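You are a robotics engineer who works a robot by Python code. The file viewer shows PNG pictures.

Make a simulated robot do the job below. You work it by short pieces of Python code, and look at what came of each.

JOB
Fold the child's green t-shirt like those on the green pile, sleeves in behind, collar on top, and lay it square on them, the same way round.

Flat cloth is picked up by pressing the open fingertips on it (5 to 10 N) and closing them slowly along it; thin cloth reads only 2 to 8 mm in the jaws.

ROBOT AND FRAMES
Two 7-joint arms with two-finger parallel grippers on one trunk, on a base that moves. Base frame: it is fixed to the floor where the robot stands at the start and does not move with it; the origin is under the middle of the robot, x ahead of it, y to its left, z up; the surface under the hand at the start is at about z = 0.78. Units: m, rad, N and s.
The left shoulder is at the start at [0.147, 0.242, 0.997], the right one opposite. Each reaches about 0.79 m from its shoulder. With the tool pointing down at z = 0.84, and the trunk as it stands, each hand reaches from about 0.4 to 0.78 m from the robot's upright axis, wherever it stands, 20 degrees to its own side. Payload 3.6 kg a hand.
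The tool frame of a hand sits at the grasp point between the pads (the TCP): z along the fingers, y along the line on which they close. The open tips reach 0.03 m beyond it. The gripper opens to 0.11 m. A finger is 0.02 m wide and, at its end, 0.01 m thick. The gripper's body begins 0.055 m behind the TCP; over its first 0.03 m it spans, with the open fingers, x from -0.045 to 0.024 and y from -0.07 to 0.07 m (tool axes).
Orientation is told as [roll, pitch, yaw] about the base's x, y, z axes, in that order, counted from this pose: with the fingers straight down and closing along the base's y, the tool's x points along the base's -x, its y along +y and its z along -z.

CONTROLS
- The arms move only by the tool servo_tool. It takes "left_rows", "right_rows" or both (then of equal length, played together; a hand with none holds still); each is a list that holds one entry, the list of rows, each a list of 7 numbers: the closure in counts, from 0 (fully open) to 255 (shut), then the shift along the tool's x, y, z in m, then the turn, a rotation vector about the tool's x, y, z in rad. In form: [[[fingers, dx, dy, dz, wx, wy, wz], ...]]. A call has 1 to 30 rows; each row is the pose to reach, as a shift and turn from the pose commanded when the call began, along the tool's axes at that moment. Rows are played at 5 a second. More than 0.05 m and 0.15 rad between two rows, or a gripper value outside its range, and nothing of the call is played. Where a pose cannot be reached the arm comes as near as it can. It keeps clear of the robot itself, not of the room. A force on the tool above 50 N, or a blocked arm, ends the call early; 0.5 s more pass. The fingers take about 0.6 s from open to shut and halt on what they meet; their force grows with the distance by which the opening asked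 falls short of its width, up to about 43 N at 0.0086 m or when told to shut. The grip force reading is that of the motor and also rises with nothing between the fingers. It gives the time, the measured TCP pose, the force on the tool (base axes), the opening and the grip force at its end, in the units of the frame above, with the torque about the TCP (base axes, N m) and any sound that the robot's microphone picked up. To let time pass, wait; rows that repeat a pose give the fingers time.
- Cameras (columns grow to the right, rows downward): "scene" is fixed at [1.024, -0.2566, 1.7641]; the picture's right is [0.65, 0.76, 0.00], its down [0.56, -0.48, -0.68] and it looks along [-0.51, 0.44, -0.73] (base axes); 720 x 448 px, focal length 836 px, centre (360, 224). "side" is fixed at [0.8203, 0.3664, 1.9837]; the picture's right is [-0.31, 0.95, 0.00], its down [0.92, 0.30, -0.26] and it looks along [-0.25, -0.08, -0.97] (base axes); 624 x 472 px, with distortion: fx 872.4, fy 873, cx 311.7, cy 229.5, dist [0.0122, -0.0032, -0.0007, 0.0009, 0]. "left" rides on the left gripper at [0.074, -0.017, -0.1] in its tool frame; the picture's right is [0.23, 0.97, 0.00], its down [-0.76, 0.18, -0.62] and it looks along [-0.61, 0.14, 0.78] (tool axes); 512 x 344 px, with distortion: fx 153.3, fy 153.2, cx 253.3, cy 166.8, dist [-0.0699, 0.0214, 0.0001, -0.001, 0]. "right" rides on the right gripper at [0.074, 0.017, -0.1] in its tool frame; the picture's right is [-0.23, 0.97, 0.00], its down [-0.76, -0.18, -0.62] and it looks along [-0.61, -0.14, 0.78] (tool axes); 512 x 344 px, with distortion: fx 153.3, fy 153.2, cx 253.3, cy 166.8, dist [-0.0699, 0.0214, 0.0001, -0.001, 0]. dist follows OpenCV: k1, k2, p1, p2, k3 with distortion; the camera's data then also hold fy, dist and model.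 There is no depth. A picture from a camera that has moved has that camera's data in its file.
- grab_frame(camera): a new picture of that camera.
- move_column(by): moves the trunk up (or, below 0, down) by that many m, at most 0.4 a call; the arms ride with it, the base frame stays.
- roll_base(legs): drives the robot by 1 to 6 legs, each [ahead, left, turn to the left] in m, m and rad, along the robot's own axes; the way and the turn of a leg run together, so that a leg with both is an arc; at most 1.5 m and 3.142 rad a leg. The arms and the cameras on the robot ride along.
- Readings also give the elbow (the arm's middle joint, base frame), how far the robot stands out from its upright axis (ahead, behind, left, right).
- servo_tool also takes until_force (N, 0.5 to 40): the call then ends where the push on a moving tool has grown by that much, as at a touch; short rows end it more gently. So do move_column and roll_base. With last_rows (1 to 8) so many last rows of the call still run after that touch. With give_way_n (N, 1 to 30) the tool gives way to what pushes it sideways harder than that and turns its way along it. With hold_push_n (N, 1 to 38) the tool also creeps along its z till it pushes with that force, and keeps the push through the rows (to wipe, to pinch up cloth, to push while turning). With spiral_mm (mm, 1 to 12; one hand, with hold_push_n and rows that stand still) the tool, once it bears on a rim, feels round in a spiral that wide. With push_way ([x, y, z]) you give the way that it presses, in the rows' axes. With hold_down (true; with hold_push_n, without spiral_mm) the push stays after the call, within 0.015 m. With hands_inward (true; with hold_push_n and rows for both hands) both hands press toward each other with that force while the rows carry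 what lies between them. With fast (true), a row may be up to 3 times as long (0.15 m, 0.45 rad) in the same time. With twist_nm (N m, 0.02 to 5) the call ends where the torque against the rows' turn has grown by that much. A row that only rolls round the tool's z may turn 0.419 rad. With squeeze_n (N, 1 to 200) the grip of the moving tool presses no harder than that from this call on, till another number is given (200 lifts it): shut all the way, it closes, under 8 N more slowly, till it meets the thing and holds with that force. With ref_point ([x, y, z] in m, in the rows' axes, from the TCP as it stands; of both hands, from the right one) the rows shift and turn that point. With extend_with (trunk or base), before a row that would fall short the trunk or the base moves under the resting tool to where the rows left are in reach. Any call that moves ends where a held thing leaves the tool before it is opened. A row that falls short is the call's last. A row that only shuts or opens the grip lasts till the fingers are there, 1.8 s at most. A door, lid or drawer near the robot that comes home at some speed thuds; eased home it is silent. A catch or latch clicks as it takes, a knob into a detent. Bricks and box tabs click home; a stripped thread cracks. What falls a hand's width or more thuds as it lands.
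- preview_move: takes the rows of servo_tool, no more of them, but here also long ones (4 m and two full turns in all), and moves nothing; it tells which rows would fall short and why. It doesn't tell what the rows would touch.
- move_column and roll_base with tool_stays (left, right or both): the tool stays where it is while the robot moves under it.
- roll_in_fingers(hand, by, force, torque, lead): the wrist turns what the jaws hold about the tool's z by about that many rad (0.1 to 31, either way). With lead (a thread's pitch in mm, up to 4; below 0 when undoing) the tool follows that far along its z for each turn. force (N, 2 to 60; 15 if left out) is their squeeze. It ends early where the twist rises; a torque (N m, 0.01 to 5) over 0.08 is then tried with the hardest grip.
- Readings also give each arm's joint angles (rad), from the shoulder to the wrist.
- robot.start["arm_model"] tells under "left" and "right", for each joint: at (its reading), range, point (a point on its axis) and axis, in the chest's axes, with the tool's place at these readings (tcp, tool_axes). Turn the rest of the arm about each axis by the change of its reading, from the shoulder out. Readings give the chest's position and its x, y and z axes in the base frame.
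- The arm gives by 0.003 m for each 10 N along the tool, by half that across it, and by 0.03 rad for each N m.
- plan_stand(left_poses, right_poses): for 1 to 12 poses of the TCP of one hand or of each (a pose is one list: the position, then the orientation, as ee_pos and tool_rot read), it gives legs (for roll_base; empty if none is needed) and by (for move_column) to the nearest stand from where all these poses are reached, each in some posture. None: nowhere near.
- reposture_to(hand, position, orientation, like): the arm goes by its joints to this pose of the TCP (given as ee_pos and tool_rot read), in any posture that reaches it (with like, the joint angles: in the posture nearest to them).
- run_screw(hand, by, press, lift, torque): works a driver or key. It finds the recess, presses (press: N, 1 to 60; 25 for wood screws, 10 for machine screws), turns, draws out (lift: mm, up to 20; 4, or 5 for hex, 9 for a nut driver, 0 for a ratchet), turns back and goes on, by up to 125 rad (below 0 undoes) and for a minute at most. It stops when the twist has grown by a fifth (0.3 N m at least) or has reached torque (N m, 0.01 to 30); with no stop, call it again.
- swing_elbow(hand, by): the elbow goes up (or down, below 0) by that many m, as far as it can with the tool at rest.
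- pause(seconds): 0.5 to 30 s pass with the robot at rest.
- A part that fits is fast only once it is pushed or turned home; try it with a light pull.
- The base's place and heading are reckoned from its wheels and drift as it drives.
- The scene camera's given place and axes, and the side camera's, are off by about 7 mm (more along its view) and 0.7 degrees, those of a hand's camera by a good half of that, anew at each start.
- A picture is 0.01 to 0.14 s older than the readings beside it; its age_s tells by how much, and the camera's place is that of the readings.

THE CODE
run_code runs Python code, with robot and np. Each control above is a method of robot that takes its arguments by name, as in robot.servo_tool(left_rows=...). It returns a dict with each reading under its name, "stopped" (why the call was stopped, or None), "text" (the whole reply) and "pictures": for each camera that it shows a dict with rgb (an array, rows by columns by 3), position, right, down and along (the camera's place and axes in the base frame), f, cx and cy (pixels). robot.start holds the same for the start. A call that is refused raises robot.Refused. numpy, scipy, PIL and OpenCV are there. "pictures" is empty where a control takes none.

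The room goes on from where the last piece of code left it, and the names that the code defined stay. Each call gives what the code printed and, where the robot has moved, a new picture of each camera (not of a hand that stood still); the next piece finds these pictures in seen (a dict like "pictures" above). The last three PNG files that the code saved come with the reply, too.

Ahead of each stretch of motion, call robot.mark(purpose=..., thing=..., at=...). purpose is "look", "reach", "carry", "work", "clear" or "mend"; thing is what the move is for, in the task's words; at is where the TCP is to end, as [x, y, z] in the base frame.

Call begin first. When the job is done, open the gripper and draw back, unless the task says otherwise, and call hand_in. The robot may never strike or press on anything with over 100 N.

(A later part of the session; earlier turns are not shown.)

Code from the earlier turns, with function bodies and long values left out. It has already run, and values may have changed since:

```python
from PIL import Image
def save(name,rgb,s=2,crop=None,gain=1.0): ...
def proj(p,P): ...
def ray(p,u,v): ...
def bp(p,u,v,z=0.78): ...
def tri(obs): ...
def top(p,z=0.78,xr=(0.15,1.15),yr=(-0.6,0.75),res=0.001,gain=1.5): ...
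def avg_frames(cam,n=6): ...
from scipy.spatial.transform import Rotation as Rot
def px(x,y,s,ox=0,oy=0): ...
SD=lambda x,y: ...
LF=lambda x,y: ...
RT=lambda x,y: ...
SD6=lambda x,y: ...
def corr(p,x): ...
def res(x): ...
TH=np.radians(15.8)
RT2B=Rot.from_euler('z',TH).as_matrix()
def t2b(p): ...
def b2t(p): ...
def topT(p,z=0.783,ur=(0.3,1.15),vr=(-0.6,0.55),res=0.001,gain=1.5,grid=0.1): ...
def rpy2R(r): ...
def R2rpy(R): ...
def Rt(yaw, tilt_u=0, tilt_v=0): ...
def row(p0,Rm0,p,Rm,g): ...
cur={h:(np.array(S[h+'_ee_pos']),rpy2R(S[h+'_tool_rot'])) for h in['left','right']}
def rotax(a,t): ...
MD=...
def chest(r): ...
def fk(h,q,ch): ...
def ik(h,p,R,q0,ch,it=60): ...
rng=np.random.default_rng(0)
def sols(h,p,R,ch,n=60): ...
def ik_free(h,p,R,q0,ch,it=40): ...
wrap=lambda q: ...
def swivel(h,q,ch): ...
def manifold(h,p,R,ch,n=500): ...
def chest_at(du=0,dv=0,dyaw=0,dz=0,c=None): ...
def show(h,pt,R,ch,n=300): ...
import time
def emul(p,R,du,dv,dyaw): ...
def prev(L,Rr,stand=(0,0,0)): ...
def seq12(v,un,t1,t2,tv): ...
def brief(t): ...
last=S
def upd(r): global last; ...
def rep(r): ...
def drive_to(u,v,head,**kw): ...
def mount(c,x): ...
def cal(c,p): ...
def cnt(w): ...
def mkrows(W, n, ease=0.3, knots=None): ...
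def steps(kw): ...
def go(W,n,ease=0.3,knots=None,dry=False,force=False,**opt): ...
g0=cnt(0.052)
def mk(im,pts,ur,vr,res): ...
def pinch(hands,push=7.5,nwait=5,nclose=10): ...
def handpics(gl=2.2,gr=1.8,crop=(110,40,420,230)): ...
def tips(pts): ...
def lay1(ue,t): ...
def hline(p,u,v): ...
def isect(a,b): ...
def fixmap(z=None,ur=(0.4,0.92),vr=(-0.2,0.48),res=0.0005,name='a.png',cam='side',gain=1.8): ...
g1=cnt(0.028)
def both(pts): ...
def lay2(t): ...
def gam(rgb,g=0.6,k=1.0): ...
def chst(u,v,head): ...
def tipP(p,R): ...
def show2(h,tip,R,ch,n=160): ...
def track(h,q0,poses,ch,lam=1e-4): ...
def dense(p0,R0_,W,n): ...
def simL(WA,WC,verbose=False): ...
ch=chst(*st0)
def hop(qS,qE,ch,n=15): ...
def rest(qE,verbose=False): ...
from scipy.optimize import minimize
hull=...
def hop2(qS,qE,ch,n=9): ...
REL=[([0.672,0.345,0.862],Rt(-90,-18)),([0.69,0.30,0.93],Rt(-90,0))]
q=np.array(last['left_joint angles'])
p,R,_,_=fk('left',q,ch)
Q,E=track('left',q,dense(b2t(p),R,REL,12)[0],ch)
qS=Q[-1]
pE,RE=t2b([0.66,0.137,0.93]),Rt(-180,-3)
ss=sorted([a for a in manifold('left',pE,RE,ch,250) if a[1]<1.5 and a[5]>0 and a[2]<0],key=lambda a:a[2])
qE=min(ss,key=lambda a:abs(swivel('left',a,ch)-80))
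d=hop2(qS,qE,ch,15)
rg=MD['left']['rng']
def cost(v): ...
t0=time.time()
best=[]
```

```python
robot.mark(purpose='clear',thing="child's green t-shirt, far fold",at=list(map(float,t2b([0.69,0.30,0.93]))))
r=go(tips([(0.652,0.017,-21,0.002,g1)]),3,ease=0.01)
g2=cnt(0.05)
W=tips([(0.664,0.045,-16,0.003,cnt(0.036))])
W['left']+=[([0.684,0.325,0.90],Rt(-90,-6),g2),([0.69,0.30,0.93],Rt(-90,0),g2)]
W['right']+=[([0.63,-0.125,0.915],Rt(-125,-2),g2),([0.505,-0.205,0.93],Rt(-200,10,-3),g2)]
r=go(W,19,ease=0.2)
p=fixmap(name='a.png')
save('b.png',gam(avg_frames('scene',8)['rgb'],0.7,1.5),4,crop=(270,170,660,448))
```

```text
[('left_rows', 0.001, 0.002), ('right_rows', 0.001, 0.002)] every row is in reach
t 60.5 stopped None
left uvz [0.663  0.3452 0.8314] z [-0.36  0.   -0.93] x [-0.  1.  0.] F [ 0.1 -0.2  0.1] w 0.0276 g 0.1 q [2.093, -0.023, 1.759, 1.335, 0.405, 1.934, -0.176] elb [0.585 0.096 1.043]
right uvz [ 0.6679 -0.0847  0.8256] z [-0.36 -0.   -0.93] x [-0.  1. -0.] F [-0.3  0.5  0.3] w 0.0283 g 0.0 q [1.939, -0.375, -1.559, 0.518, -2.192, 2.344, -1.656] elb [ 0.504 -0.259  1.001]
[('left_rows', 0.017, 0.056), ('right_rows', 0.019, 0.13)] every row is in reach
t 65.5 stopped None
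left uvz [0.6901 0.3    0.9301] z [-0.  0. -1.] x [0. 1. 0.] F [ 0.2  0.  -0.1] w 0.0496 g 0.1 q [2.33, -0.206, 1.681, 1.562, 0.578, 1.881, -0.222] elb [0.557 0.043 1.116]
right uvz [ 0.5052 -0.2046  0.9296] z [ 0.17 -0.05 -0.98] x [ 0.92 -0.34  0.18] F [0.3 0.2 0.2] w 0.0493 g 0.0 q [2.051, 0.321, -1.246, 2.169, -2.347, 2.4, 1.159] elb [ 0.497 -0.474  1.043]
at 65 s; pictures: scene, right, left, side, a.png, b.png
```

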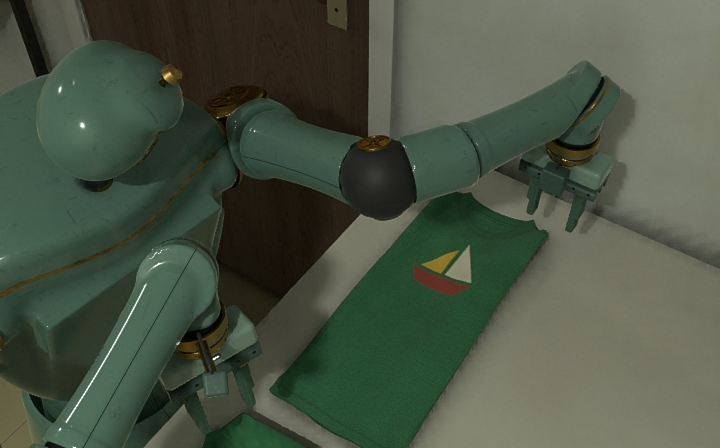

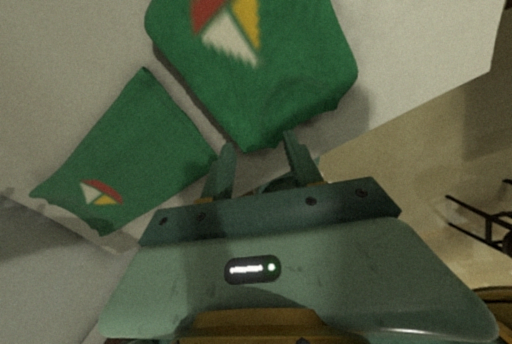

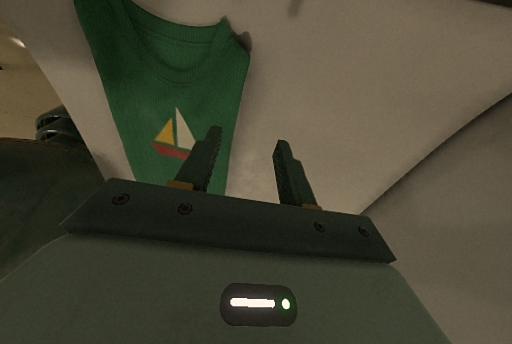

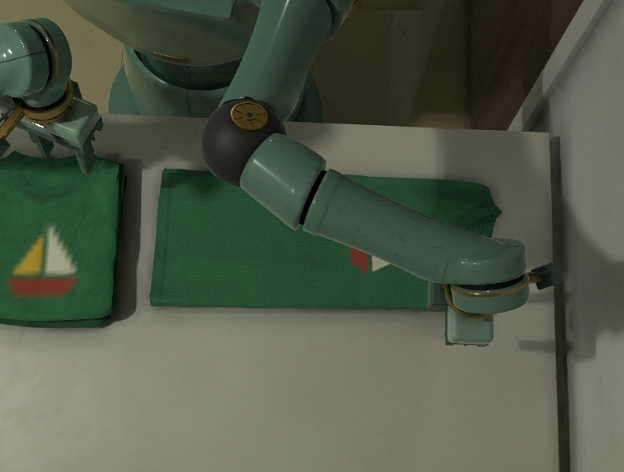

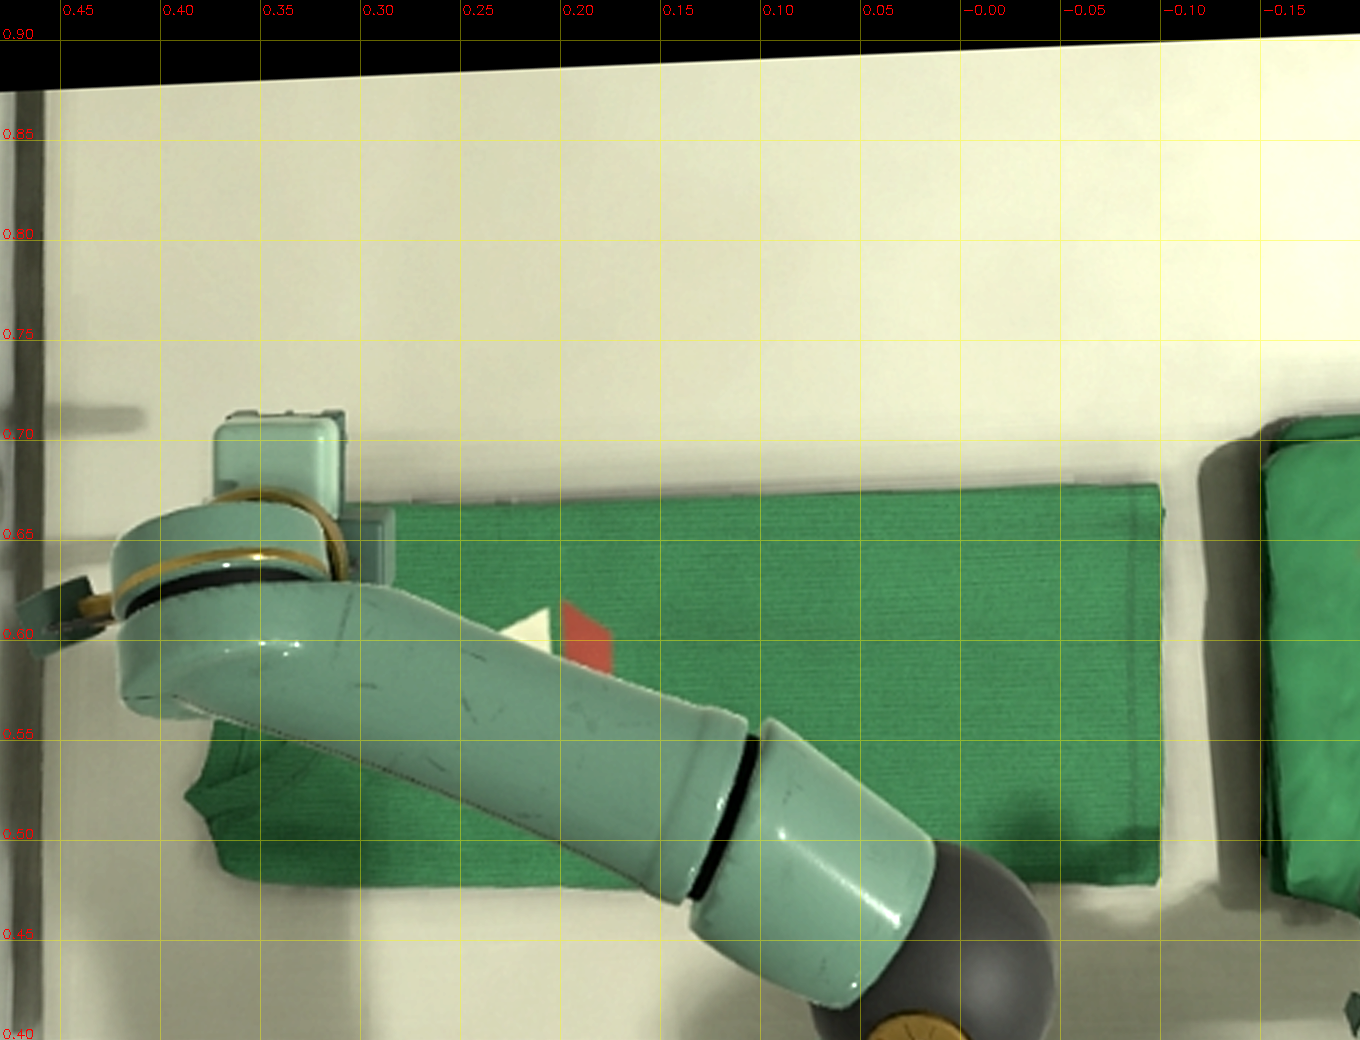

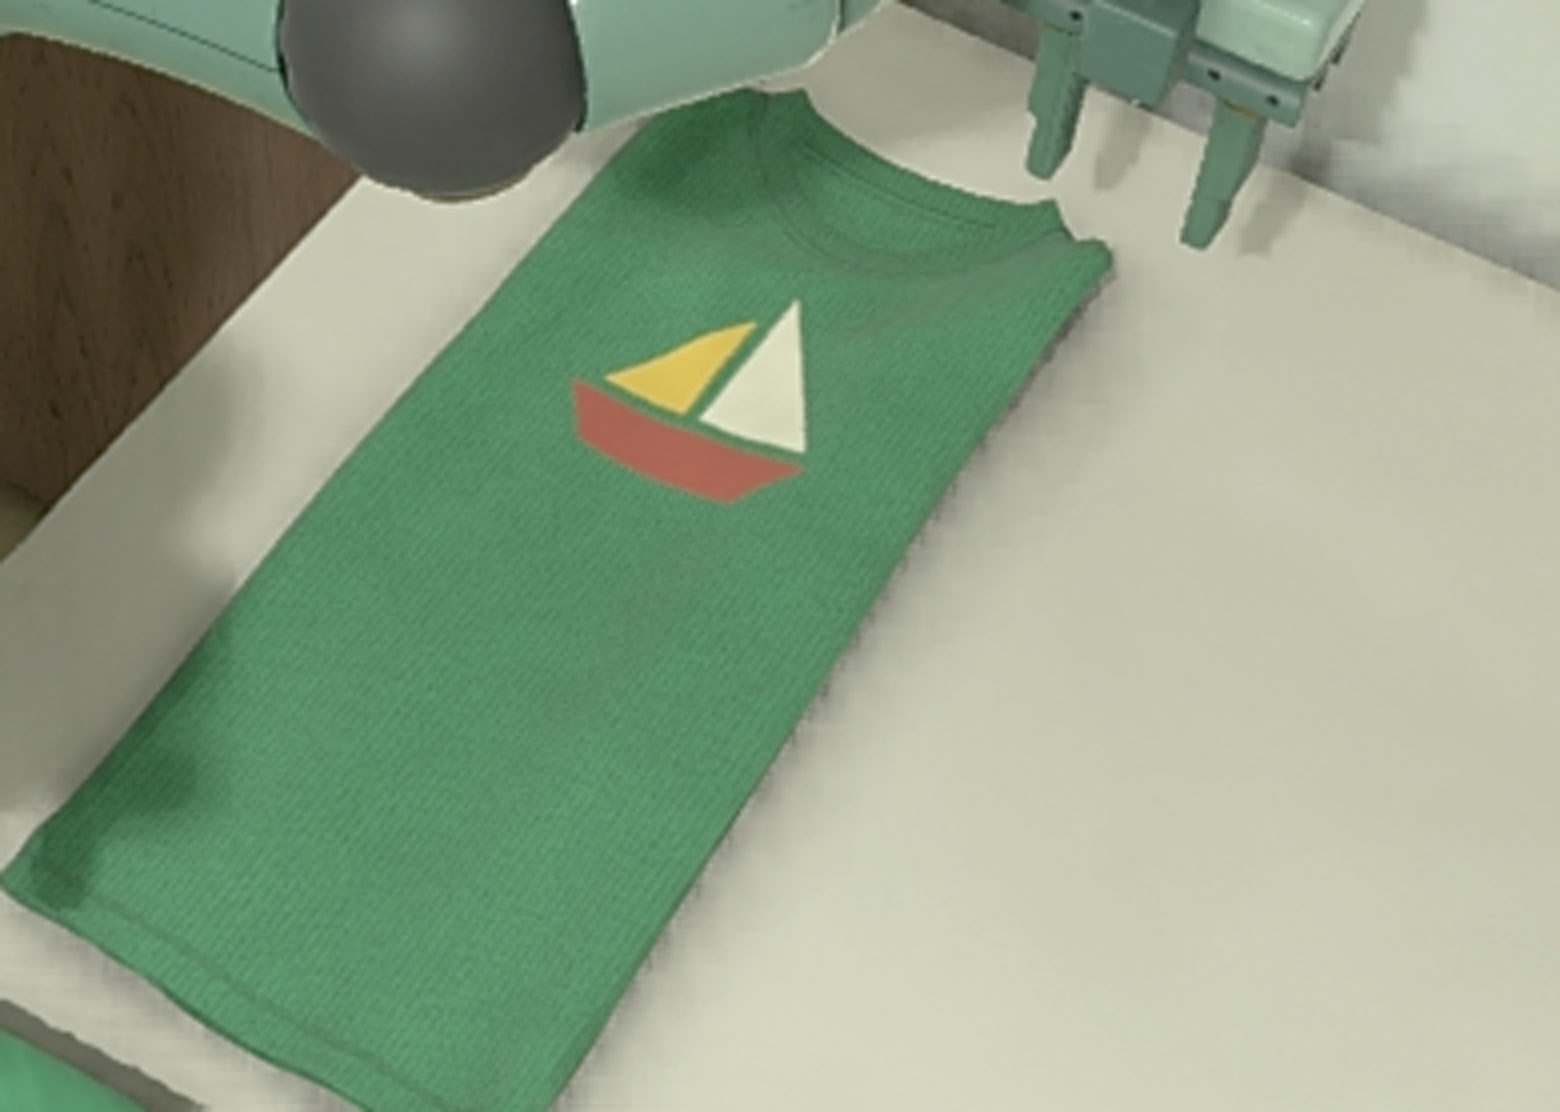

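```python
ch=chest(last);qS=np.array(last['left_joint angles'])
pE,RE=t2b([0.655,0.137,0.90]),Rt(-180,-3)
ss=[a for a in manifold('left',pE,RE,ch,250) if a[1]<1.5 and a[5]>0 and a[2]<0]
qE=min(ss,key=lambda a:abs(swivel('left',a,ch)-80))
def cost(v):
    c=100*(np.maximum(0,rg[:,0]+0.2-v).sum()+np.maximum(0,v-rg[:,1]+0.2).sum()+max(0,abs(v[5])-2.4)+max(0,0.5-v[3]))
    for a,b in((qS,v),(v,qE)):
        d=hop2(a,b,ch)
        c+=d['L']+0.05*np.linalg.norm(b-a)+20*(max(0,d['dev']-0.165)+max(0,d['sink']-0.02)+max(0,d['vmax']-0.42)+max(0,d['umax']-0.97)+max(0,0.868-d['zmin'])+max(0,0.6-d['P'][:,0].min())+max(0,-0.08-d['vmin']))
    return c
t0=time.time();seeds=[b[1] for b in best[:6]];best2=[]
for v0 in seeds:
    v0=v0.copy();v0[5]=2.3;v0[3]=max(v0[3],0.55)
    for k in range(2):
        s=minimize(cost,v0,method='Nelder-Mead',options=dict(maxfev=800,adaptive=True,initial_simplex=np.vstack([v0,v0+0.15*np.eye(7)])));v0=s.x
    best2.append((s.fun,s.x))
best2.sort(key=lambda b:b[0])
for f,v in best2:
    print(round(f,3),v.round(2),b2t(fk('left',v,ch)[0]).round(2),[{k:round(float(x),3) for k,x in hop2(a,b,ch,21).items() if k!='P'} for a,b in((qS,v),(v,qE))])
V=best2[0][1]
for a,b in((qS,V),(V,qE)):
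    for s in np.linspace(0,1,6):
        p,R,pts,_=fk('left',a+(b-a)*s,ch);print(b2t(p).round(2),'z',b2t(R[:,2]).round(2),'wr',b2t(pts[5]).round(2),'el',b2t(pts[3]).round(2))
print(qE.round(2),time.time()-t0)
```

```text
1.59 [ 2.01 -0.08  0.88  0.5  -1.78  2.4  -0.21] [0.73 0.09 1.28] [{'dev': 0.168, 'sink': 0.0, 'L': 0.571, 'vmax': 0.404, 'umax': 0.875, 'zmin': 0.901, 'vmin': -0.012}, {'dev': 0.167, 'sink': 0.0, 'L': 0.713, 'vmax': 0.405, 'umax': 0.875, 'zmin': 0.87, 'vmin': -0.082}]
1.593 [ 2.05 -0.06  0.8   0.5  -1.68  2.4  -0.15] [0.72 0.1  1.3 ] [{'dev': 0.167, 'sink': 0.0, 'L': 0.579, 'vmax': 0.405, 'umax': 0.855, 'zmin': 0.901, 'vmin': -0.012}, {'dev': 0.165, 'sink': 0.0, 'L': 0.716, 'vmax': 0.405, 'umax': 0.855, 'zmin': 0.87, 'vmin': -0.082}]
1.594 [ 2.05 -0.06  0.82  0.5  -1.7   2.4  -0.  ] [0.72 0.1  1.3 ] [{'dev': 0.168, 'sink': 0.0, 'L': 0.579, 'vmax': 0.405, 'umax': 0.851, 'zmin': 0.901, 'vmin': -0.012}, {'dev': 0.165, 'sink': 0.0, 'L': 0.716, 'vmax': 0.405, 'umax': 0.851, 'zmin': 0.87, 'vmin': -0.081}]
1.594 [ 2.07 -0.06  0.78  0.5  -1.66  2.4  -0.  ] [0.71 0.11 1.31] [{'dev': 0.167, 'sink': 0.0, 'L': 0.582, 'vmax': 0.406, 'umax': 0.844, 'zmin': 0.901, 'vmin': -0.012}, {'dev': 0.165, 'sink': 0.0, 'L': 0.716, 'vmax': 0.405, 'umax': 0.844, 'zmin': 0.87, 'vmin': -0.082}]
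1.597 [ 2.06 -0.06  0.8   0.51 -1.69  2.4  -0.18] [0.71 0.1  1.31] [{'dev': 0.167, 'sink': 0.0, 'L': 0.582, 'vmax': 0.406, 'umax': 0.852, 'zmin': 0.901, 'vmin': -0.012}, {'dev': 0.165, 'sink': 0.0, 'L': 0.717, 'vmax': 0.405, 'umax': 0.852, 'zmin': 0.87, 'vmin': -0.082}]
2.126 [ 2.45  0.27 -1.37  0.5   0.8   2.4   1.62] [0.66 0.16 1.43] [{'dev': 0.165, 'sink': 0.0, 'L': 0.703, 'vmax': 0.421, 'umax': 0.764, 'zmin': 0.901, 'vmin': -0.012}, {'dev': 0.184, 'sink': 0.0, 'L': 0.706, 'vmax': 0.405, 'umax': 0.767, 'zmin': 0.87, 'vmin': -0.076}]
[0.69 0.3  0.93] z [-0.  0. -1.] wr [0.69 0.3  1.12] el [0.56 0.04 1.12]
[0.65 0.34 0.99] z [-0.38  0.33 -0.87] wr [0.73 0.28 1.16] el [0.56 0.05 1.1 ]
[0.64 0.36 1.09] z [-0.66  0.58 -0.48] wr [0.76 0.25 1.19] el [0.57 0.06 1.09]
[0.65 0.32 1.2 ] z [-0.78  0.62  0.04] wr [0.8  0.2  1.19] el [0.58 0.06 1.07]
[0.69 0.22 1.27] z [-0.76  0.39  0.52] wr [0.83 0.15 1.17] el [0.58 0.07 1.06]
[0.73 0.09 1.28] z [-0.64 -0.02  0.77] wr [0.86 0.1  1.13] el [0.58 0.07 1.04]
[0.73 0.09 1.28] z [-0.64 -0.02  0.77] wr [0.86 0.1  1.13] el [0.58 0.07 1.04]
[0.65 0.06 1.36] z [-0.65 -0.68  0.36] wr [0.77 0.19 1.29] el [0.58 0.13 1.08]
[ 0.62 -0.01  1.33] z [-0.29 -0.93 -0.21] wr [0.67 0.17 1.37] el [0.56 0.18 1.11]
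[ 0.65 -0.03  1.23] z [ 0.08 -0.74 -0.67] wr [0.64 0.11 1.35] el [0.54 0.24 1.12]
[0.69 0.03 1.07] z [ 0.17 -0.33 -0.93] wr [0.66 0.09 1.25] el [0.51 0.3  1.11]
[0.65 0.14 0.9 ] z [-0.05 -0.   -1.  ] wr [0.66 0.14 1.09] el [0.47 0.35 1.09]
[ 2.51  1.04 -2.01  1.89 -1.87  1.93  0.3 ] 20.11268663406372
at 65 s; pictures: none, as the robot has not moved
```

```python
robot.mark(purpose='reach',thing="child's green t-shirt, middle of the far edge",at=list(map(float,t2b([0.655,0.137,0.816]))))
pV,RV,_,_=fk('left',V,ch)
r=upd(robot.reposture_to(hand='left',position=list(map(float,pV)),orientation=list(map(float,R2rpy(RV))),like=list(map(float,V)))); rep(r)
qV=np.array(r['left_joint angles']);d=hop2(qV,qE,chest(r),21);print({k:round(float(x),3) for k,x in d.items() if k!='P'})
if r['stopped'] is None and d['dev']<0.19 and d['vmax']<0.42 and d['zmin']>0.85:
    r=upd(robot.reposture_to(hand='left',position=list(map(float,pE)),orientation=list(map(float,R2rpy(RE))),like=list(map(float,qE)))); rep(r)
```

```text
t 70.6 stopped None
left uvz [0.7343 0.094  1.278 ] z [-0.64 -0.02  0.77] x [ 0.67 -0.5   0.55] F [ 1.2 -0.5 -0.3] w 0.0496 g 0.1 q [2.182, 0.358, -1.641, 0.532, 0.274, 2.707, -0.993] elb [0.579 0.158 1.07 ]
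right uvz [ 0.5047 -0.2041  0.9302] z [ 0.17 -0.05 -0.98] x [ 0.92 -0.34  0.18] F [-0.1  0.1  0.2] w 0.0493 g 0.1 q [2.051, 0.319, -1.244, 2.169, -2.346, 2.4, 1.161] elb [ 0.497 -0.474  1.043]
{'dev': 0.129, 'sink': 0.0, 'L': 0.503, 'vmax': 0.405, 'umax': 0.874, 'zmin': 0.87, 'vmin': -0.039}
t 73.4 stopped None
left uvz [0.6551 0.1373 0.8999] z [-0.05 -0.   -1.  ] x [ 1.   -0.   -0.05] F [-0.  -0.1 -0.1] w 0.0496 g 0.0 q [2.491, 1.051, -1.977, 1.894, -1.885, 1.948, 0.297] elb [0.468 0.352 1.083]
right uvz [ 0.5045 -0.204   0.9302] z [ 0.17 -0.05 -0.98] x [ 0.92 -0.34  0.18] F [-0.2  0.1  0.3] w 0.0493 g 0.1 q [2.051, 0.319, -1.244, 2.169, -2.346, 2.4, 1.161] elb [ 0.497 -0.474  1.043]
at 73 s; pictures: scene, left, side
```

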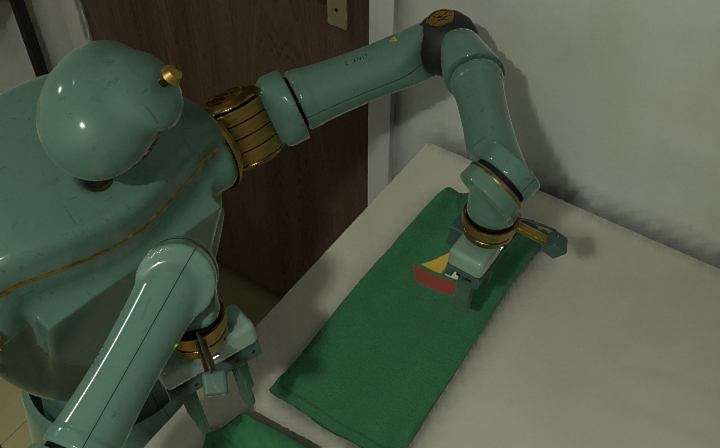

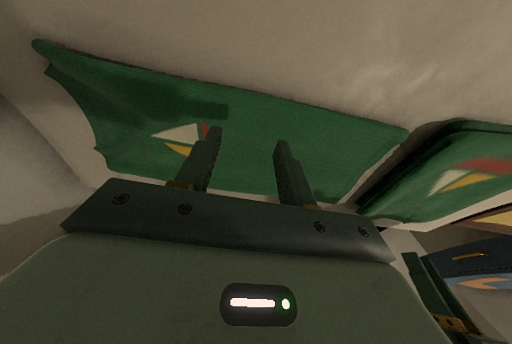

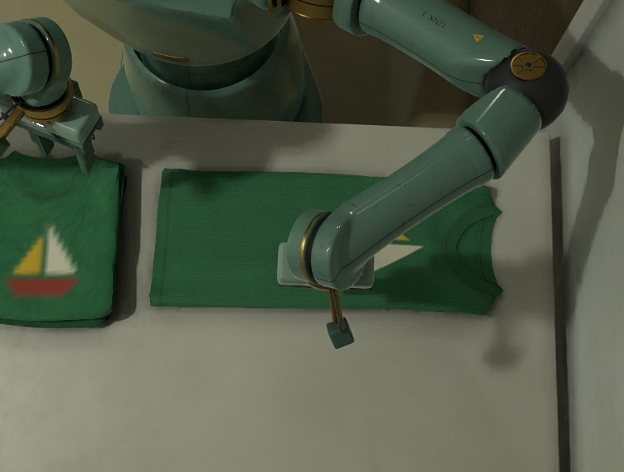

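```python
def stand_now():
    x_,y_,th_=last['robot x, y, heading']; return np.r_[b2t([x_,y_,0])[:2],np.degrees(th_-TH)]
def emul2(tip,R,st):
    s0=stand_now(); Rz=Rot.from_euler('z',s0[2]-st[2],degrees=True).as_matrix()
    p=Rz@(tipP(tip,R)-[st[0],st[1],0])+[s0[0],s0[1],0]
    return t2b(p),Rz@R
def prev2(seq):
    kw={h+'_rows':[[row(*cur[h],*emul2(*s[i],s[2]),0) for s in seq]] for i,h in enumerate(['left','right'])}
    return brief(robot.preview_move(**kw)['text'])
def pair(u,v,z,ang,half=0.078,tl=3,tr=10,lean=0):
    # fingertip poses of both hands about a middle; ang 0: left hand far, 90: left hand on the left; lean<0: fingers point toward the robot (at ang 90)
    d=np.array([np.cos(np.radians(ang)),np.sin(np.radians(ang)),0]);c=np.array([u,v,z])
    A=RT2B@Rot.from_euler('z',ang,degrees=True).as_matrix()@Rot.from_euler('x',-lean,degrees=True).as_matrix()@RT2B.T
    return (c+half*d,A@Rt(-180,-tl)),(c-half*d,A@Rt(-180,tr))
print([b2t(R[:,2]).round(2) for p,R in pair(0.6,0,1,90,lean=-20)])
psc=cal('scene',seen['scene']) if 'scene' in seen else None
d=ray(psc,108,112);cp,cR=chest(last);t=((cp-psc['position'])@cR[:,1])/(d@cR[:,1]);Hd=psc['position']+t*d;print('head',b2t(Hd).round(3),'r',t*72/836)
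for st in[(0.08,-0.04,12),(0.07,-0.02,10),(0.06,0.0,8),(0.09,-0.04,14)]:
  for tl,tr in[(3,10),(8,10),(0,5)]:
    a=pair(0.576,0.137,0.87,0,tl=tl,tr=tr)
    seq=[(a[0],(a[1][0]+[0,-0.2,0.05],a[1][1]),st),(*a,st),(*pair(0.576,0.137,0.786,0,tl=tl,tr=tr),st),(*pair(0.576,0.137,0.92,0,tl=tl,tr=tr),st),(*pair(0.576,0.137,1.05,0,tl=tl,tr=tr),st),(*pair(0.56,0.08,1.07,45,tl=tl,tr=tr),st),(*pair(0.54,0.03,1.07,90,tl=tl,tr=tr),st),(*pair(0.54,0.03,1.07,112,tl=tl,tr=tr),st)]
    print(st,tl,tr,prev2(seq))
```

```text
[array([-0.34, -0.05, -0.94]), array([-0.34,  0.17, -0.93])]
head [ 0.353 -0.136  1.238] r 0.07478871371249442
(0.08, -0.04, 12) 3 10 every row is in reach
(0.08, -0.04, 12) 8 10 every row is in reach
(0.08, -0.04, 12) 0 5 every row is in reach
(0.07, -0.02, 10) 3 10 every row is in reach
(0.07, -0.02, 10) 8 10 every row is in reach
(0.07, -0.02, 10) 0 5 every row is in reach
(0.06, 0.0, 8) 3 10 every row is in reach
(0.06, 0.0, 8) 8 10 every row is in reach
(0.06, 0.0, 8) 0 5 every row is in reach
(0.09, -0.04, 14) 3 10 every row is in reach
(0.09, -0.04, 14) 8 10 every row is in reach
(0.09, -0.04, 14) 0 5 every row is in reach
at 73 s; pictures: scene, side
```

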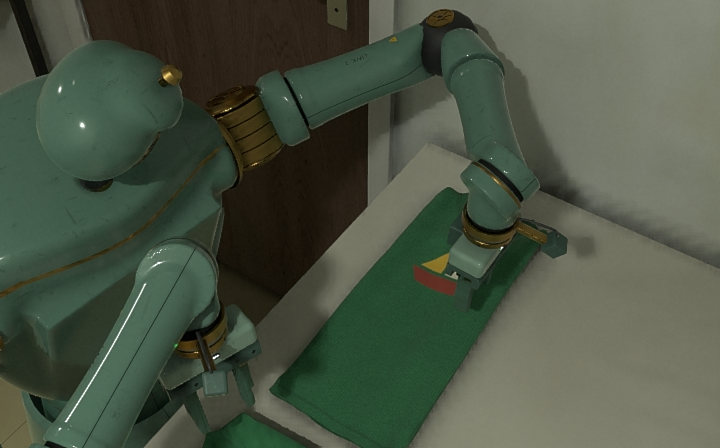

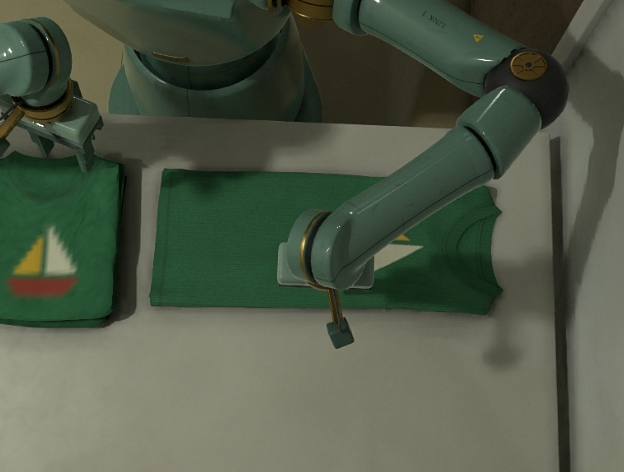

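```python
stp=(0.08,-0.04,12)
def layseq(st,l0,l1,u0=0.43,tl=3,tr=8):
    a=pair(0.576,0.137,0.87,0,tl=tl,tr=tr)
    seq=[(a[0],(a[1][0]+[0,-0.2,0.05],a[1][1]),stp),(*pair(0.576,0.137,1.05,0,tl=tl,tr=tr),stp),(*pair(0.54,0.03,1.07,100,tl=tl,tr=tr),stp)]
    for u,z,l in[(u0,1.06,l0),(u0+0.03,1.02,l0),(0.57,0.92,(l0+l1)/2),(0.692,0.84,l1),(0.705,0.875,l1*0.8)]:
        seq.append((*pair(u,-0.247+(u-0.59)*0.05,z,93,tl=tl,tr=tr,lean=l),st))
    return seq
for st in[(0.06,-0.247,3),(0.08,-0.247,3),(0.10,-0.247,3),(0.08,-0.17,-7),(0.10,-0.17,-7),(0.08,-0.10,-14)]:
  for l0,l1 in[(-10,-10),(-20,-15),(-20,-22)]:
    print(st,l0,l1,prev2(layseq(st,l0,l1)))
```

```text
(0.06, -0.247, 3) -10 -10 every row is in reach
(0.06, -0.247, 3) -20 -15 every row is in reach
(0.06, -0.247, 3) -20 -22 every row is in reach
(0.08, -0.247, 3) -10 -10 every row is in reach
(0.08, -0.247, 3) -20 -15 every row is in reach
(0.08, -0.247, 3) -20 -22 every row is in reach
(0.1, -0.247, 3) -10 -10 every row is in reach
(0.1, -0.247, 3) -20 -15 every row is in reach
(0.1, -0.247, 3) -20 -22 every row is in reach
(0.08, -0.17, -7) -10 -10 every row is in reach
(0.08, -0.17, -7) -20 -15 every row is in reach
(0.08, -0.17, -7) -20 -22 every row is in reach
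(0.1, -0.17, -7) -10 -10 every row is in reach
(0.1, -0.17, -7) -20 -15 every row is in reach
(0.1, -0.17, -7) -20 -22 every row is in reach
(0.08, -0.1, -14) -10 -10 every row is in reach
(0.08, -0.1, -14) -20 -15 every row is in reach
(0.08, -0.1, -14) -20 -22 right: row 7, 8 (row 7: the arm is stretched; short by 0.014 m and 0.0 rad
at 73 s; pictures: scene, side
```

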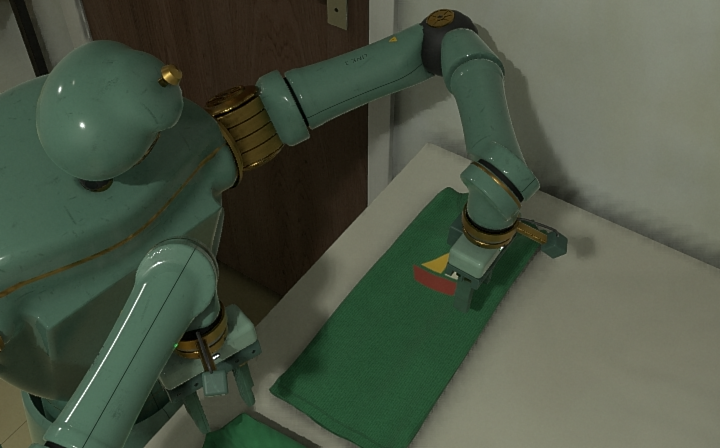

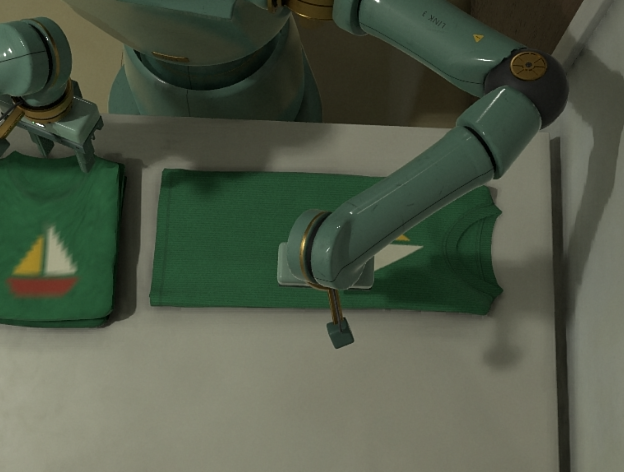

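```python
st0=stand_now();st1=np.array([0.078,-0.045,12.]);q=np.array(last['left_joint angles']);p,R,_,_=fk('left',q,chst(*st0));vm=[]
for s in np.linspace(0,1,9)[1:]:
    c=chst(*(st0+(st1-st0)*s));q,e=ik('left',p,R,q,c,12);vm.append(b2t(fk('left',q,c)[2][3])[1])
print(np.round(vm,3))
assert max(vm)<0.385
r=drive_to(*st1,tool_stays='left');rep(r);print(stand_now())
p=fixmap(name='a.png')
```

```text
[0.352 0.352 0.351 0.348 0.346 0.342 0.336 0.33 ]
t 77.2 stopped None
left uvz [0.6533 0.1424 0.8996] z [-0.05 -0.01 -1.  ] x [ 1.    0.01 -0.05] F [ 0.1 -0.1 -0.1] w 0.0496 g 0.0 q [2.279, 0.25, -1.808, 1.337, -1.765, 1.873, 0.23] elb [0.445 0.335 1.097]
right uvz [4.974e-01 8.000e-04 9.299e-01] z [ 0.18  0.02 -0.98] x [0.98 0.01 0.18] F [-0.3 -0.   0. ] w 0.0493 g 0.1 q [2.051, 0.319, -1.244, 2.169, -2.346, 2.4, 1.161] elb [ 0.585 -0.254  1.043]
[ 0.08009742 -0.04417808 12.50411508]
at 77 s; pictures: scene, right, left, side, a.png
```

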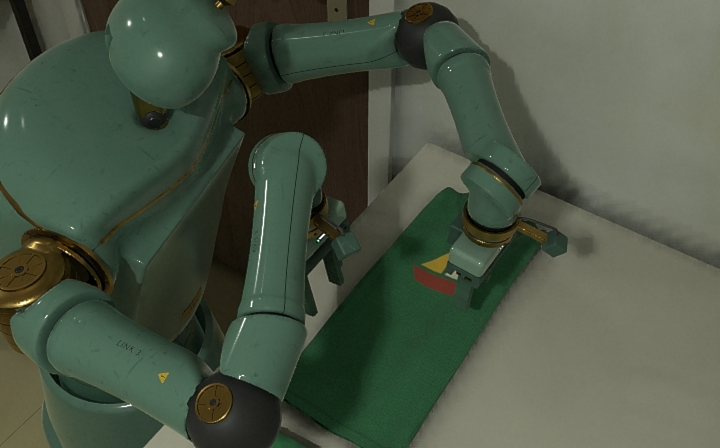

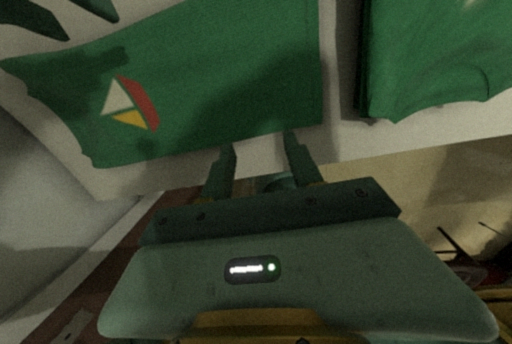

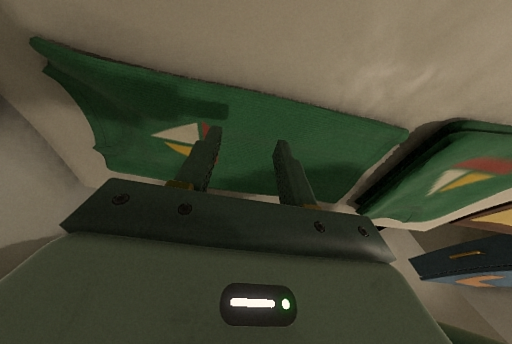

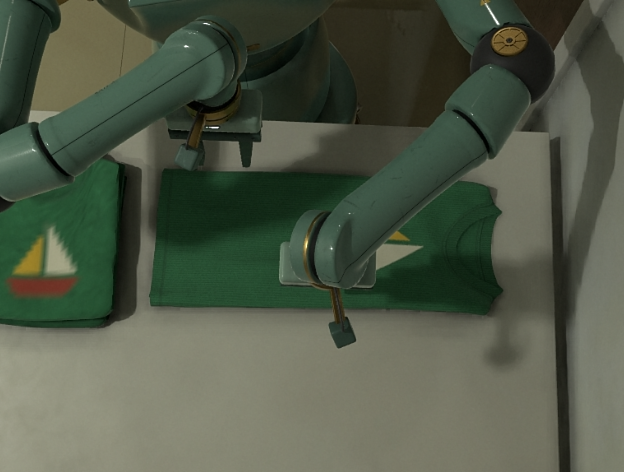

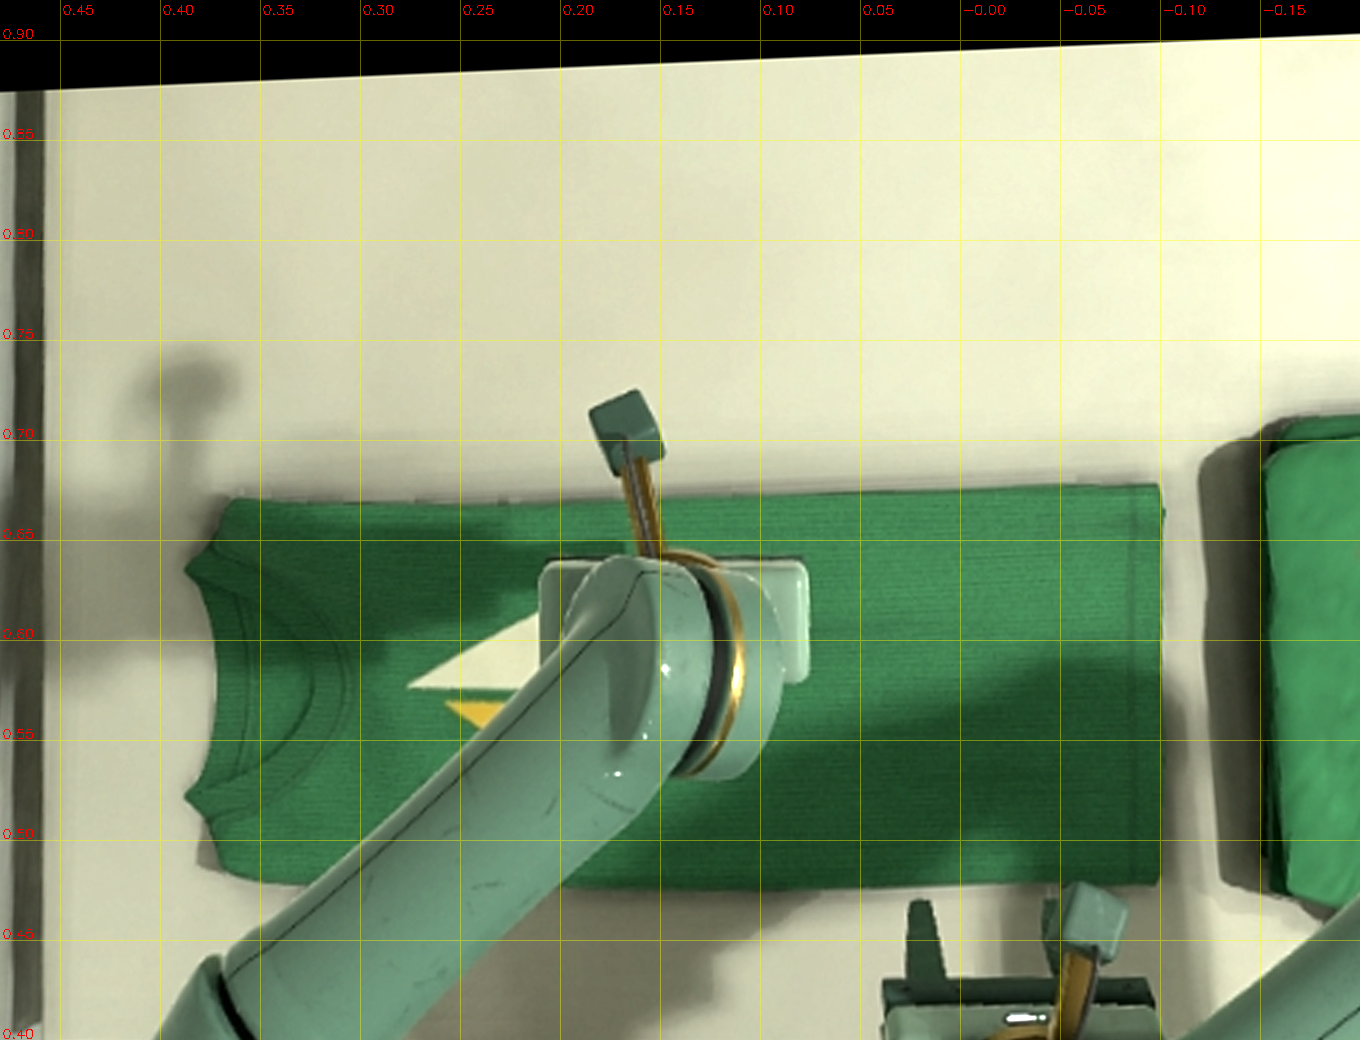

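```python
A6={c:avg_frames(c,8) for c in ['left','right']}
ur=(0.42,0.74);vr=(-0.16,0.44)
a=topT(cal('left',A6['left']),0.792,ur=ur,vr=vr,res=0.0005,grid=0.05,gain=2)
b=topT(cal('right',A6['right']),0.789,ur=ur,vr=vr,res=0.0005,grid=0.05,gain=1.7)
Image.fromarray(np.vstack([a,b])).save('a.png')
```

```text
at 77 s; pictures: a.png
```

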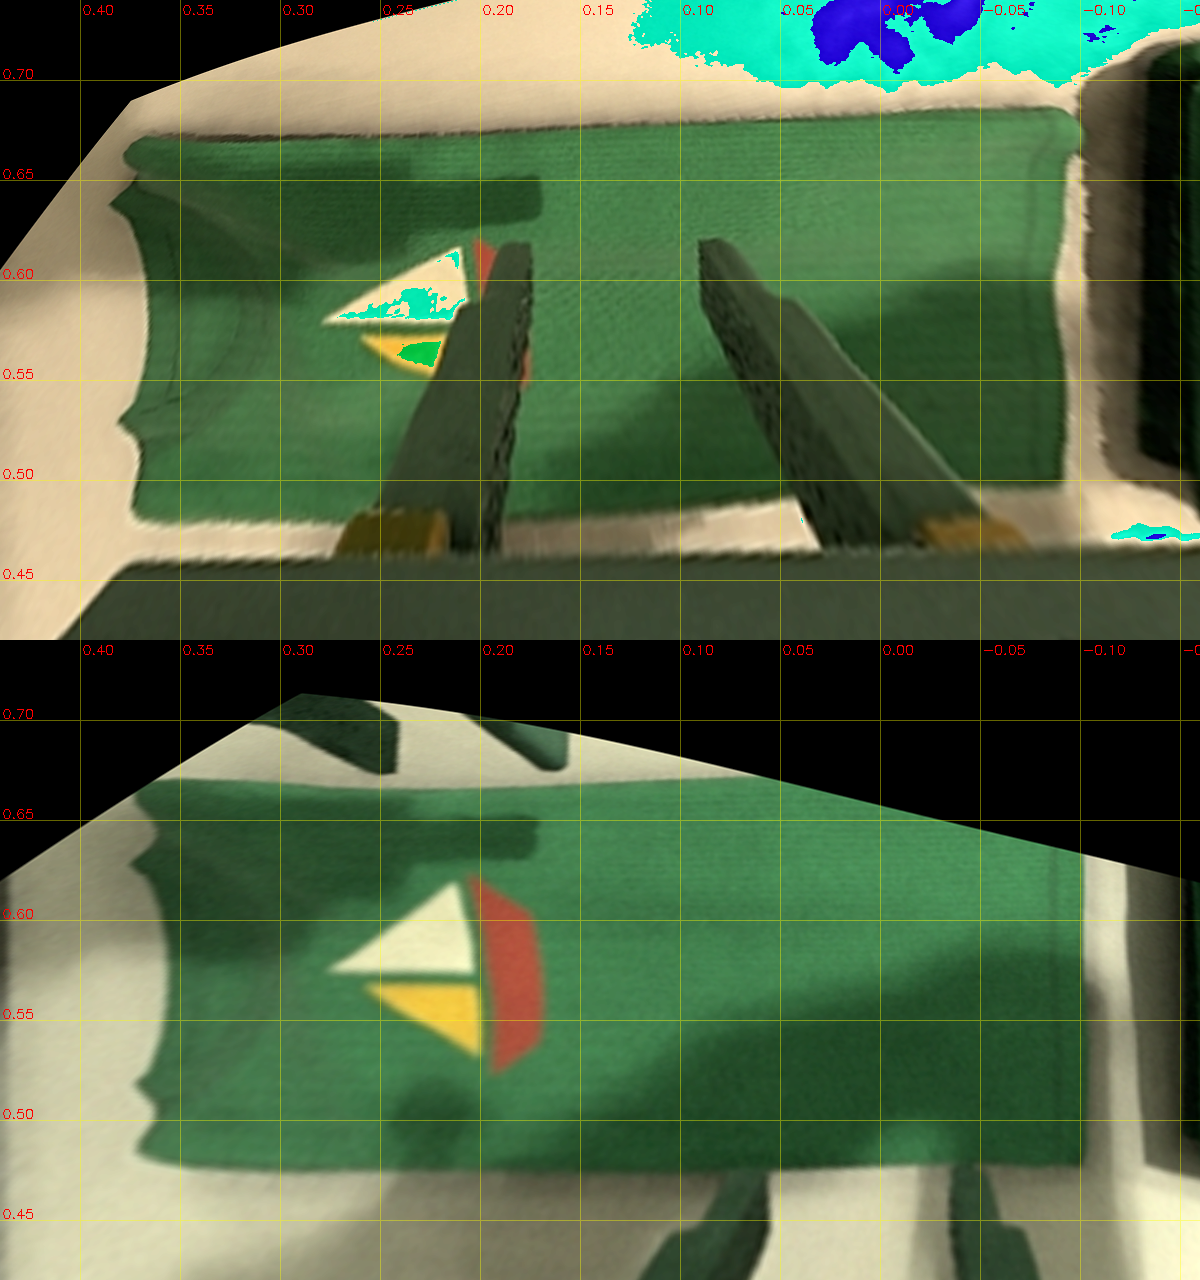

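```python
TL,TR=2,8
RL3,RR3=Rt(-180,-TL),Rt(-180,TR)
PL3,PR3=np.array([0.654,0.138]),np.array([0.497,0.132])
robot.mark(purpose='reach',thing="child's green t-shirt, middle line at both edges",at=list(map(float,t2b([0.497,0.132,0.815]))))
r=go({'left':[(tipP([*PL3,0.845],RL3),RL3,g0),(tipP([*PL3,0.818],RL3),RL3,g0)],
      'right':[(tipP([0.497,0.105,0.848],RR3),RR3,g0),(tipP([*PR3,0.812],RR3),RR3,g0)]},11,ease=0.3)
A6={c:avg_frames(c,8) for c in ['left','right']}
ur=(0.42,0.74);vr=(-0.16,0.44)
a=mk(topT(cal('left',A6['left']),0.792,ur=ur,vr=vr,res=0.0005,grid=0.05,gain=2.0),[PL3],ur,vr,0.0005)
b=mk(topT(cal('right',A6['right']),0.787,ur=ur,vr=vr,res=0.0005,grid=0.05,gain=1.7),[PR3],ur,vr,0.0005)
Image.fromarray(np.vstack([a,b])).save('a.png')
```

```text
[('left_rows', 0.01, 0.004), ('right_rows', 0.02, 0.007)] every row is in reach
t 79.9 stopped None
left uvz [0.6553 0.1382 0.8482] z [-0.04 -0.   -1.  ] x [ 1.   -0.   -0.04] F [-0.1 -0.2  0.2] w 0.0526 g 0.0 q [2.185, 0.251, -1.819, 1.377, -1.812, 1.766, 0.309] elb [0.453 0.338 1.068]
right uvz [0.4923 0.1323 0.8418] z [ 0.15  0.   -0.99] x [0.99 0.   0.15] F [-0.1  0.   0.4] w 0.0523 g 0.1 q [1.927, -0.058, -1.461, 1.765, -2.449, 2.171, 1.262] elb [ 0.567 -0.137  0.999]
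at 80 s; pictures: scene, right, left, side, a.png
```

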